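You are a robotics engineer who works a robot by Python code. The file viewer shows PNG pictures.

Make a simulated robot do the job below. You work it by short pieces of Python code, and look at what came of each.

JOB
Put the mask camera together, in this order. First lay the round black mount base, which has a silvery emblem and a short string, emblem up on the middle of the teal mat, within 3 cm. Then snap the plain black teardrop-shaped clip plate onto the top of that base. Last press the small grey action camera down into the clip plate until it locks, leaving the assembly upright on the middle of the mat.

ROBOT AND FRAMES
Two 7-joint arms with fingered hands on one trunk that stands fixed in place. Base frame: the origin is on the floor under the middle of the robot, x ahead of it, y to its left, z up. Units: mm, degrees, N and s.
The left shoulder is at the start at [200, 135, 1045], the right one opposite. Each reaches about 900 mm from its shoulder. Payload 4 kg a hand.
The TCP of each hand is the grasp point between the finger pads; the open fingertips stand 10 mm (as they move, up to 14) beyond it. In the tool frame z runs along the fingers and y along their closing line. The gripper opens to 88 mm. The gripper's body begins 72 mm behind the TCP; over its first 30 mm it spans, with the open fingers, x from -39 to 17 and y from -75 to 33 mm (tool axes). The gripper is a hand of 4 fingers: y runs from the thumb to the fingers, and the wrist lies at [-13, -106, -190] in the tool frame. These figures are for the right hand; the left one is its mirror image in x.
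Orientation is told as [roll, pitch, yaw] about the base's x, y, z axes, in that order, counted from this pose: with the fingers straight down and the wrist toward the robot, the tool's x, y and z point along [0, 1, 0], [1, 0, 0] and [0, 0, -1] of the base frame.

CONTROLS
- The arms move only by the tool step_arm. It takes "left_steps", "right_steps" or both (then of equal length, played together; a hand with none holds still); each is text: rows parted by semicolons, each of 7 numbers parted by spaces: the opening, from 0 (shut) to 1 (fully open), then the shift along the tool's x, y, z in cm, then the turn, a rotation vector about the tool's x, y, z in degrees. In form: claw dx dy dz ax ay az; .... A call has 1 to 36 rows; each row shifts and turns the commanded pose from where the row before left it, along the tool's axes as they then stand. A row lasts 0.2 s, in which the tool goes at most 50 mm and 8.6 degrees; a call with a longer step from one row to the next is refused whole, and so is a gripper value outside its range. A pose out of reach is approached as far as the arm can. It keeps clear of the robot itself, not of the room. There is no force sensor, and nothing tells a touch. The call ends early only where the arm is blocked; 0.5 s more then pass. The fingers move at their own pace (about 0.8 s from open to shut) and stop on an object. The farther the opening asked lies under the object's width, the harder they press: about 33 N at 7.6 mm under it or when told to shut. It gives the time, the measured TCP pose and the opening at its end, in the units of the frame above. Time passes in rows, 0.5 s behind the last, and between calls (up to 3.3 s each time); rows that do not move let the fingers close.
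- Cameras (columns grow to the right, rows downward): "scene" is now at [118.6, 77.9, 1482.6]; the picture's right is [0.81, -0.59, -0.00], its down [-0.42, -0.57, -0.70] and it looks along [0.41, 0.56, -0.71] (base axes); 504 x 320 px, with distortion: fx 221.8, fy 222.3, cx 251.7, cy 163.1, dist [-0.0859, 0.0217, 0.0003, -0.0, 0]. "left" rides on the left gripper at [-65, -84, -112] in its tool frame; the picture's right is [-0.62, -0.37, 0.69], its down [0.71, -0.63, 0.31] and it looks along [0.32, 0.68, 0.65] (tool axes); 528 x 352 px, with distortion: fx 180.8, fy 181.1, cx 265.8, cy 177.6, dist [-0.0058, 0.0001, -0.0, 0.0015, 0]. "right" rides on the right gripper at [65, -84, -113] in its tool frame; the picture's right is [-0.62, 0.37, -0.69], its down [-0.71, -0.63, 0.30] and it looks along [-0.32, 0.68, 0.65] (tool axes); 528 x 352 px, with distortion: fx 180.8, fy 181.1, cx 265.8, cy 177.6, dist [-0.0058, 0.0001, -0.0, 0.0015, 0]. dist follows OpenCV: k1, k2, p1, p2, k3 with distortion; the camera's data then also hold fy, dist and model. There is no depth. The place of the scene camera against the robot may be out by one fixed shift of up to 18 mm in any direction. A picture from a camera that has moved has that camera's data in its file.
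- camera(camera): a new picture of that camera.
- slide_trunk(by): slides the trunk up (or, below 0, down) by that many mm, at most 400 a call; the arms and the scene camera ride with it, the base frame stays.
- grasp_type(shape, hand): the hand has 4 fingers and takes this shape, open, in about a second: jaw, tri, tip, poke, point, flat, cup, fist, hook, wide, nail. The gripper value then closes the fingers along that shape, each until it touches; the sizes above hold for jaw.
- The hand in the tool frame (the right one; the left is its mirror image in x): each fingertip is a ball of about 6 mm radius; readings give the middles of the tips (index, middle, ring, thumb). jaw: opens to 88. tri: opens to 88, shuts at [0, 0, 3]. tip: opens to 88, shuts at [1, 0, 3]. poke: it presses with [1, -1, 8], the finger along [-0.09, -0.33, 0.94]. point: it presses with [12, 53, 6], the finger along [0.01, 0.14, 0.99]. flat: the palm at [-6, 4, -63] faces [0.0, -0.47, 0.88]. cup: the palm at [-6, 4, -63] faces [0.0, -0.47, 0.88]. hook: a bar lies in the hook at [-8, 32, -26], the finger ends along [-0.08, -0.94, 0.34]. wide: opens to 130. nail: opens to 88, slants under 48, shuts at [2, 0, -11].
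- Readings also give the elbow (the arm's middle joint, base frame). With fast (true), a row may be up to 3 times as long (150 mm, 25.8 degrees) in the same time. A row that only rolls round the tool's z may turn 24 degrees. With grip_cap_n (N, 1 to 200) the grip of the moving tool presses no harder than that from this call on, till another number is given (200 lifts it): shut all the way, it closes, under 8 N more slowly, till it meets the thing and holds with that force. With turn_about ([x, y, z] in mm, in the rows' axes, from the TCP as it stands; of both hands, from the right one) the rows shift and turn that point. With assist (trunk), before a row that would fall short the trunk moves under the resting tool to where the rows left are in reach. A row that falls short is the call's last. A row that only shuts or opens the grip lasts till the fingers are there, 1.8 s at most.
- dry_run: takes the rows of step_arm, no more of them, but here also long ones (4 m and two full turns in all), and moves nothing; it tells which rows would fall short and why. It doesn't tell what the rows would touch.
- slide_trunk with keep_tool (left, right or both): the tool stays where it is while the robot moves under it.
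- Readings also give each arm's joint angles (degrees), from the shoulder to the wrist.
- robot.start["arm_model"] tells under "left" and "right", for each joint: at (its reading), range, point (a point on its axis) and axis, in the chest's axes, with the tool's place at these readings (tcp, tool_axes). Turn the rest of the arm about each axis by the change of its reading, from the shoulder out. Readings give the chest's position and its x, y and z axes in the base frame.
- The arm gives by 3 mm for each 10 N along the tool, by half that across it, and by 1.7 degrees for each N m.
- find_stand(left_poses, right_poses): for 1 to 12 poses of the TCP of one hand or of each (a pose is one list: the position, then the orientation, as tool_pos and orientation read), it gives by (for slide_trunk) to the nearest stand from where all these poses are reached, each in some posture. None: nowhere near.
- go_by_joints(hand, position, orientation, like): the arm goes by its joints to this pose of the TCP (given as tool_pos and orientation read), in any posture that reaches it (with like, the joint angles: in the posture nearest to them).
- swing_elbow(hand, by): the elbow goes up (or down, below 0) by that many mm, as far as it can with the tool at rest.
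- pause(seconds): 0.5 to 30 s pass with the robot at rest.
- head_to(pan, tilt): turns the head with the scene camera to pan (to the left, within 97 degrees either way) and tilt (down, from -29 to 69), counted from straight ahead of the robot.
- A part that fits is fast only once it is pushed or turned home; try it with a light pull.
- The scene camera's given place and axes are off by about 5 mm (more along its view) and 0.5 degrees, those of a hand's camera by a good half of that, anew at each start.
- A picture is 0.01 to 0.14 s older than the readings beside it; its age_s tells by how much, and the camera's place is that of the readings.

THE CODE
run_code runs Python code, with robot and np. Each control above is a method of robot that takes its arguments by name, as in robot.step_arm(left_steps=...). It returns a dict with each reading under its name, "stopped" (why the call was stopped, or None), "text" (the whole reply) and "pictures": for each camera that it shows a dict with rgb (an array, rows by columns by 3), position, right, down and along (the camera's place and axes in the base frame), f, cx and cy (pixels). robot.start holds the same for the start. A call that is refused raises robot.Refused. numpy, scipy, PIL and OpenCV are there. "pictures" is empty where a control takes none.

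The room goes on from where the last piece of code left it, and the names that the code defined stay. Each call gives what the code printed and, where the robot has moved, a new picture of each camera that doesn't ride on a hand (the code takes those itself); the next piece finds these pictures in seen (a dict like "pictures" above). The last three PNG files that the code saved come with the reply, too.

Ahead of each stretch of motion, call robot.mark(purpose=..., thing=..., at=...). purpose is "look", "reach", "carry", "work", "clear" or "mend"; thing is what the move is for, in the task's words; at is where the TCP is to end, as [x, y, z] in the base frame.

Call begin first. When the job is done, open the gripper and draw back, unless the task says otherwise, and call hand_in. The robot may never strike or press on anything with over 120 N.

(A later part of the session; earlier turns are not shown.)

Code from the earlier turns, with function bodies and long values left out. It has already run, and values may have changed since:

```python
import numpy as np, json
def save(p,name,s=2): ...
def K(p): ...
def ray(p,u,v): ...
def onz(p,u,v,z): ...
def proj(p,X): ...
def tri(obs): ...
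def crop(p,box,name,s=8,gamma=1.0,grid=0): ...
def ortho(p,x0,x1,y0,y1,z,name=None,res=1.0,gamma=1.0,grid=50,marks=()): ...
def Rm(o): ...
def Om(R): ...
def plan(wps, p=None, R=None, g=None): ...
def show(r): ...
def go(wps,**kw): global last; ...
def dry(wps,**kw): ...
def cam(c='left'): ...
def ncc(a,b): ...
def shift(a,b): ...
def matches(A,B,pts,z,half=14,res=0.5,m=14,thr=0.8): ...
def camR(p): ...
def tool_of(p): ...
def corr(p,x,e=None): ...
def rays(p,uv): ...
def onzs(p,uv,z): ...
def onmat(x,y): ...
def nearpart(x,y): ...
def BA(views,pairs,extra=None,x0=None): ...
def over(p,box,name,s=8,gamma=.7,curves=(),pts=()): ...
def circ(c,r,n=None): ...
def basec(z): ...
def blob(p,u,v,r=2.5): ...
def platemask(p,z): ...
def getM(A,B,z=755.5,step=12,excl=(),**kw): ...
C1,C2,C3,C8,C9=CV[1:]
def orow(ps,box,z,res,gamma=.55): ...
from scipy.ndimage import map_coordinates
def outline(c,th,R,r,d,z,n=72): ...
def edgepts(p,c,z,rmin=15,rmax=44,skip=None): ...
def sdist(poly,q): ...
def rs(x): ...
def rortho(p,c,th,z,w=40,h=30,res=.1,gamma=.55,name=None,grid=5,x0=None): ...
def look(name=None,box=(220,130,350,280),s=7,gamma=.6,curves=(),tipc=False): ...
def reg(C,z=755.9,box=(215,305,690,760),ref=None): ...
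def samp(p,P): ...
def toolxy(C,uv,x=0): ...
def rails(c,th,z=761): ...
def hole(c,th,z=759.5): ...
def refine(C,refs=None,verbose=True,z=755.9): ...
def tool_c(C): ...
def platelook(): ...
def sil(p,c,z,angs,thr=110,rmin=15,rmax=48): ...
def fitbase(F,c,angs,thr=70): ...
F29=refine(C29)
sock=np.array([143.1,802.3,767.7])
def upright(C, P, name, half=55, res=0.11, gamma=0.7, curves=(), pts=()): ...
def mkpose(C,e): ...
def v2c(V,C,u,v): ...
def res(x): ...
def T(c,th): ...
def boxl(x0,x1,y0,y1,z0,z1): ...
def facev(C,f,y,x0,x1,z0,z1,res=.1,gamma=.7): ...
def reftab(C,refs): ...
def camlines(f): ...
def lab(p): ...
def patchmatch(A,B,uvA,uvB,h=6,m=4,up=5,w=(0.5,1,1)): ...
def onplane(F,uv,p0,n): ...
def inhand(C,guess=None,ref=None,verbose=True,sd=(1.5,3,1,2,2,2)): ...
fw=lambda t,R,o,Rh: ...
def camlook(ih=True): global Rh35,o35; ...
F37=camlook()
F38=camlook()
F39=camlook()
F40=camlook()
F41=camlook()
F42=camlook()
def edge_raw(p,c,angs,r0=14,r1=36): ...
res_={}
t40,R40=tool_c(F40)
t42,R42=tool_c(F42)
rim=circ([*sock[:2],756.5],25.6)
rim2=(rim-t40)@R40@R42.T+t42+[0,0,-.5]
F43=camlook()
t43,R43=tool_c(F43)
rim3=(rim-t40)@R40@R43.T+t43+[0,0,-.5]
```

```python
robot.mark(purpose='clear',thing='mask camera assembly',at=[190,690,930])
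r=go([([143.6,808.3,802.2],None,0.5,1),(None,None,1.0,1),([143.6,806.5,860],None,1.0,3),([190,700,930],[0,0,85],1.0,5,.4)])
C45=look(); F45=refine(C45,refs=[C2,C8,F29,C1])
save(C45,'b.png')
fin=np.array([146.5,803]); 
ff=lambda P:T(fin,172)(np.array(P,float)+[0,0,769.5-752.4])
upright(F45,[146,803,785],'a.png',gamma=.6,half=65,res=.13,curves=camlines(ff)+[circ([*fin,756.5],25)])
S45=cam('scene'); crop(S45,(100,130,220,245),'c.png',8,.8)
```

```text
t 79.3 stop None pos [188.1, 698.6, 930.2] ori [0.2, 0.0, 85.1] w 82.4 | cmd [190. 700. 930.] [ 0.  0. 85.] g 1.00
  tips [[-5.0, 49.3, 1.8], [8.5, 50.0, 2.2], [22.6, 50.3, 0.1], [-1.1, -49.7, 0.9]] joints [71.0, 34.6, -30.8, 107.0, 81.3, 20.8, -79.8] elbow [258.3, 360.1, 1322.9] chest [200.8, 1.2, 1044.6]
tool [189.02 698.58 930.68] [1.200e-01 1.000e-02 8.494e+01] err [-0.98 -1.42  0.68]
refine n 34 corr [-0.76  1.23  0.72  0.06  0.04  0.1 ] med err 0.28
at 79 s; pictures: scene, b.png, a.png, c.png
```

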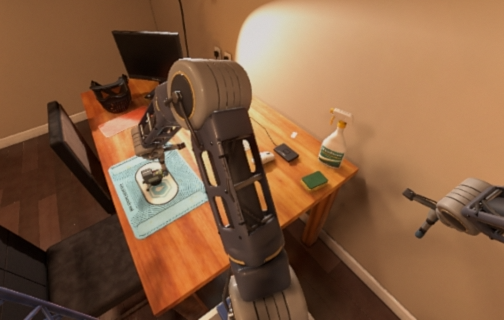

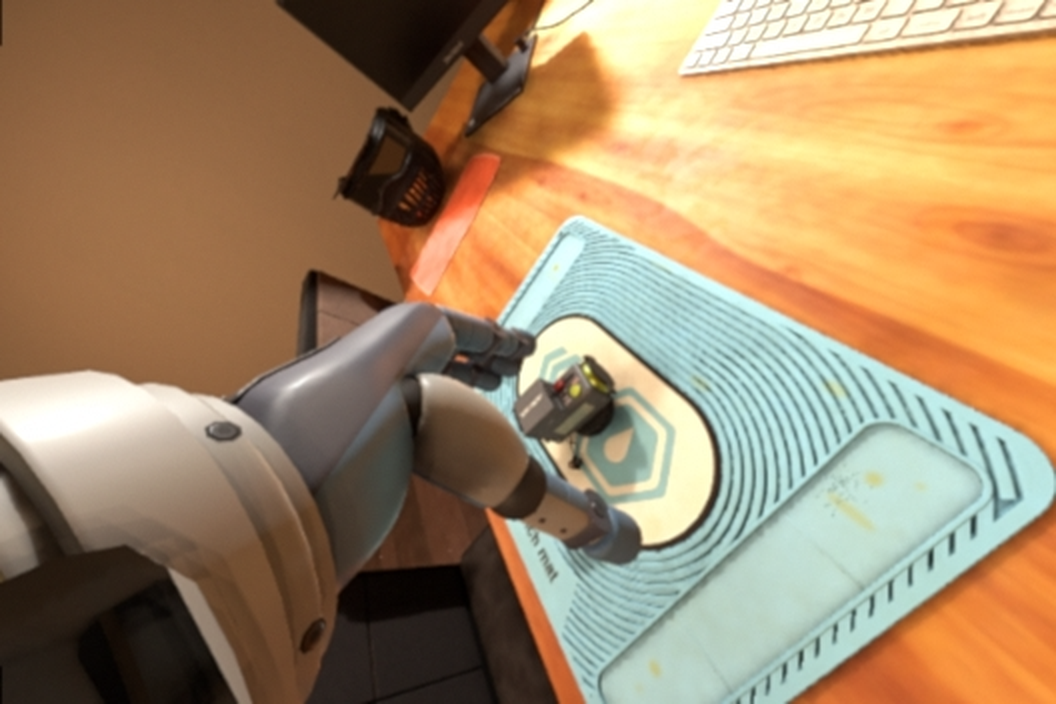

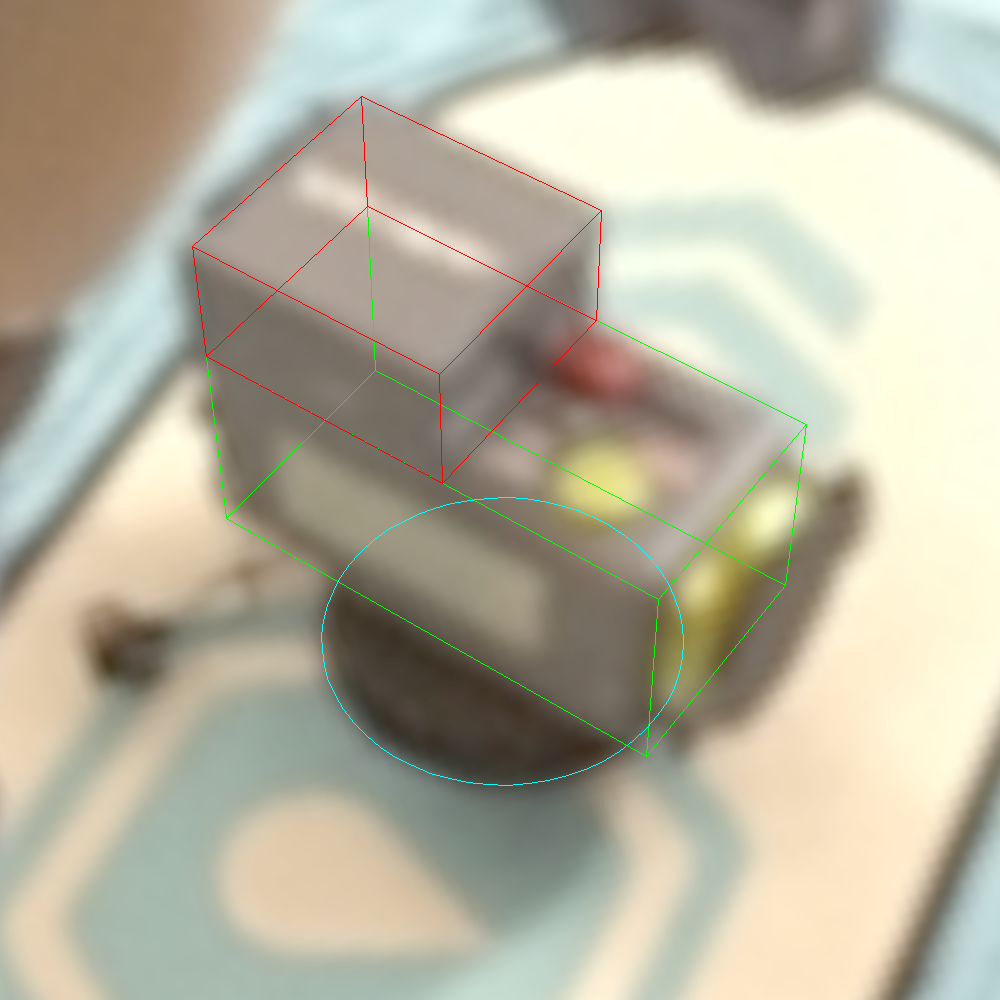

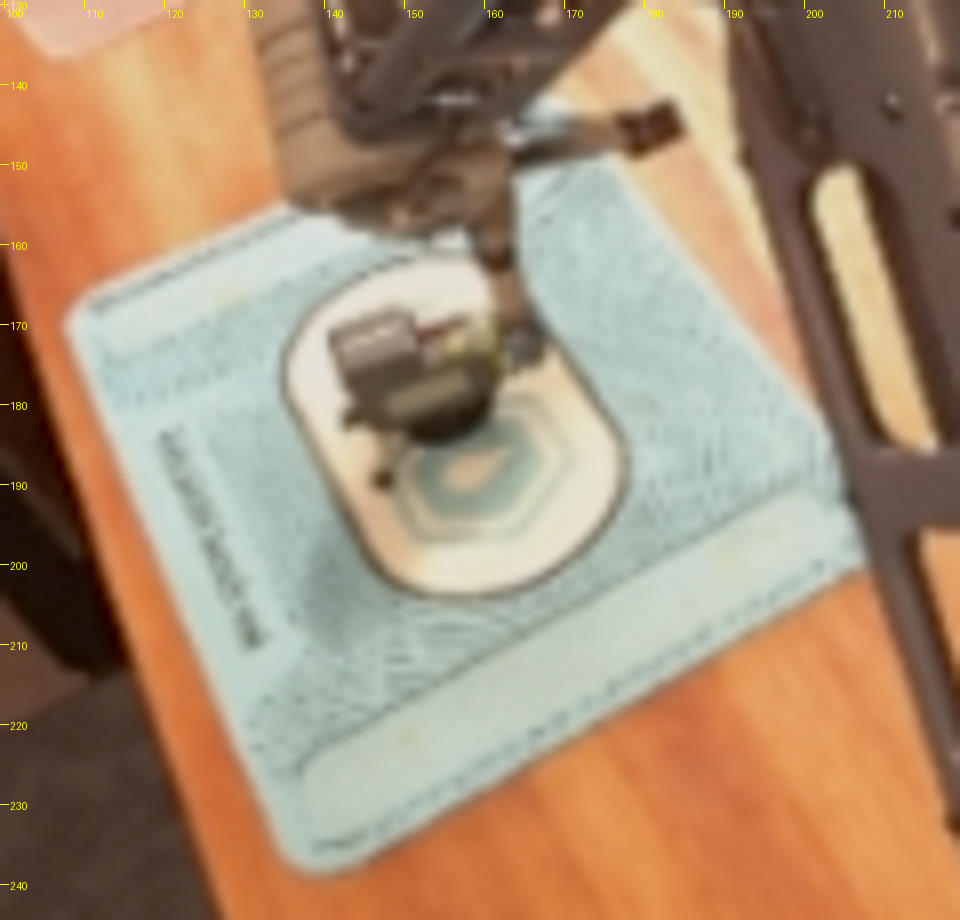

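Request:
hand_in()

```text
Handed in.
```

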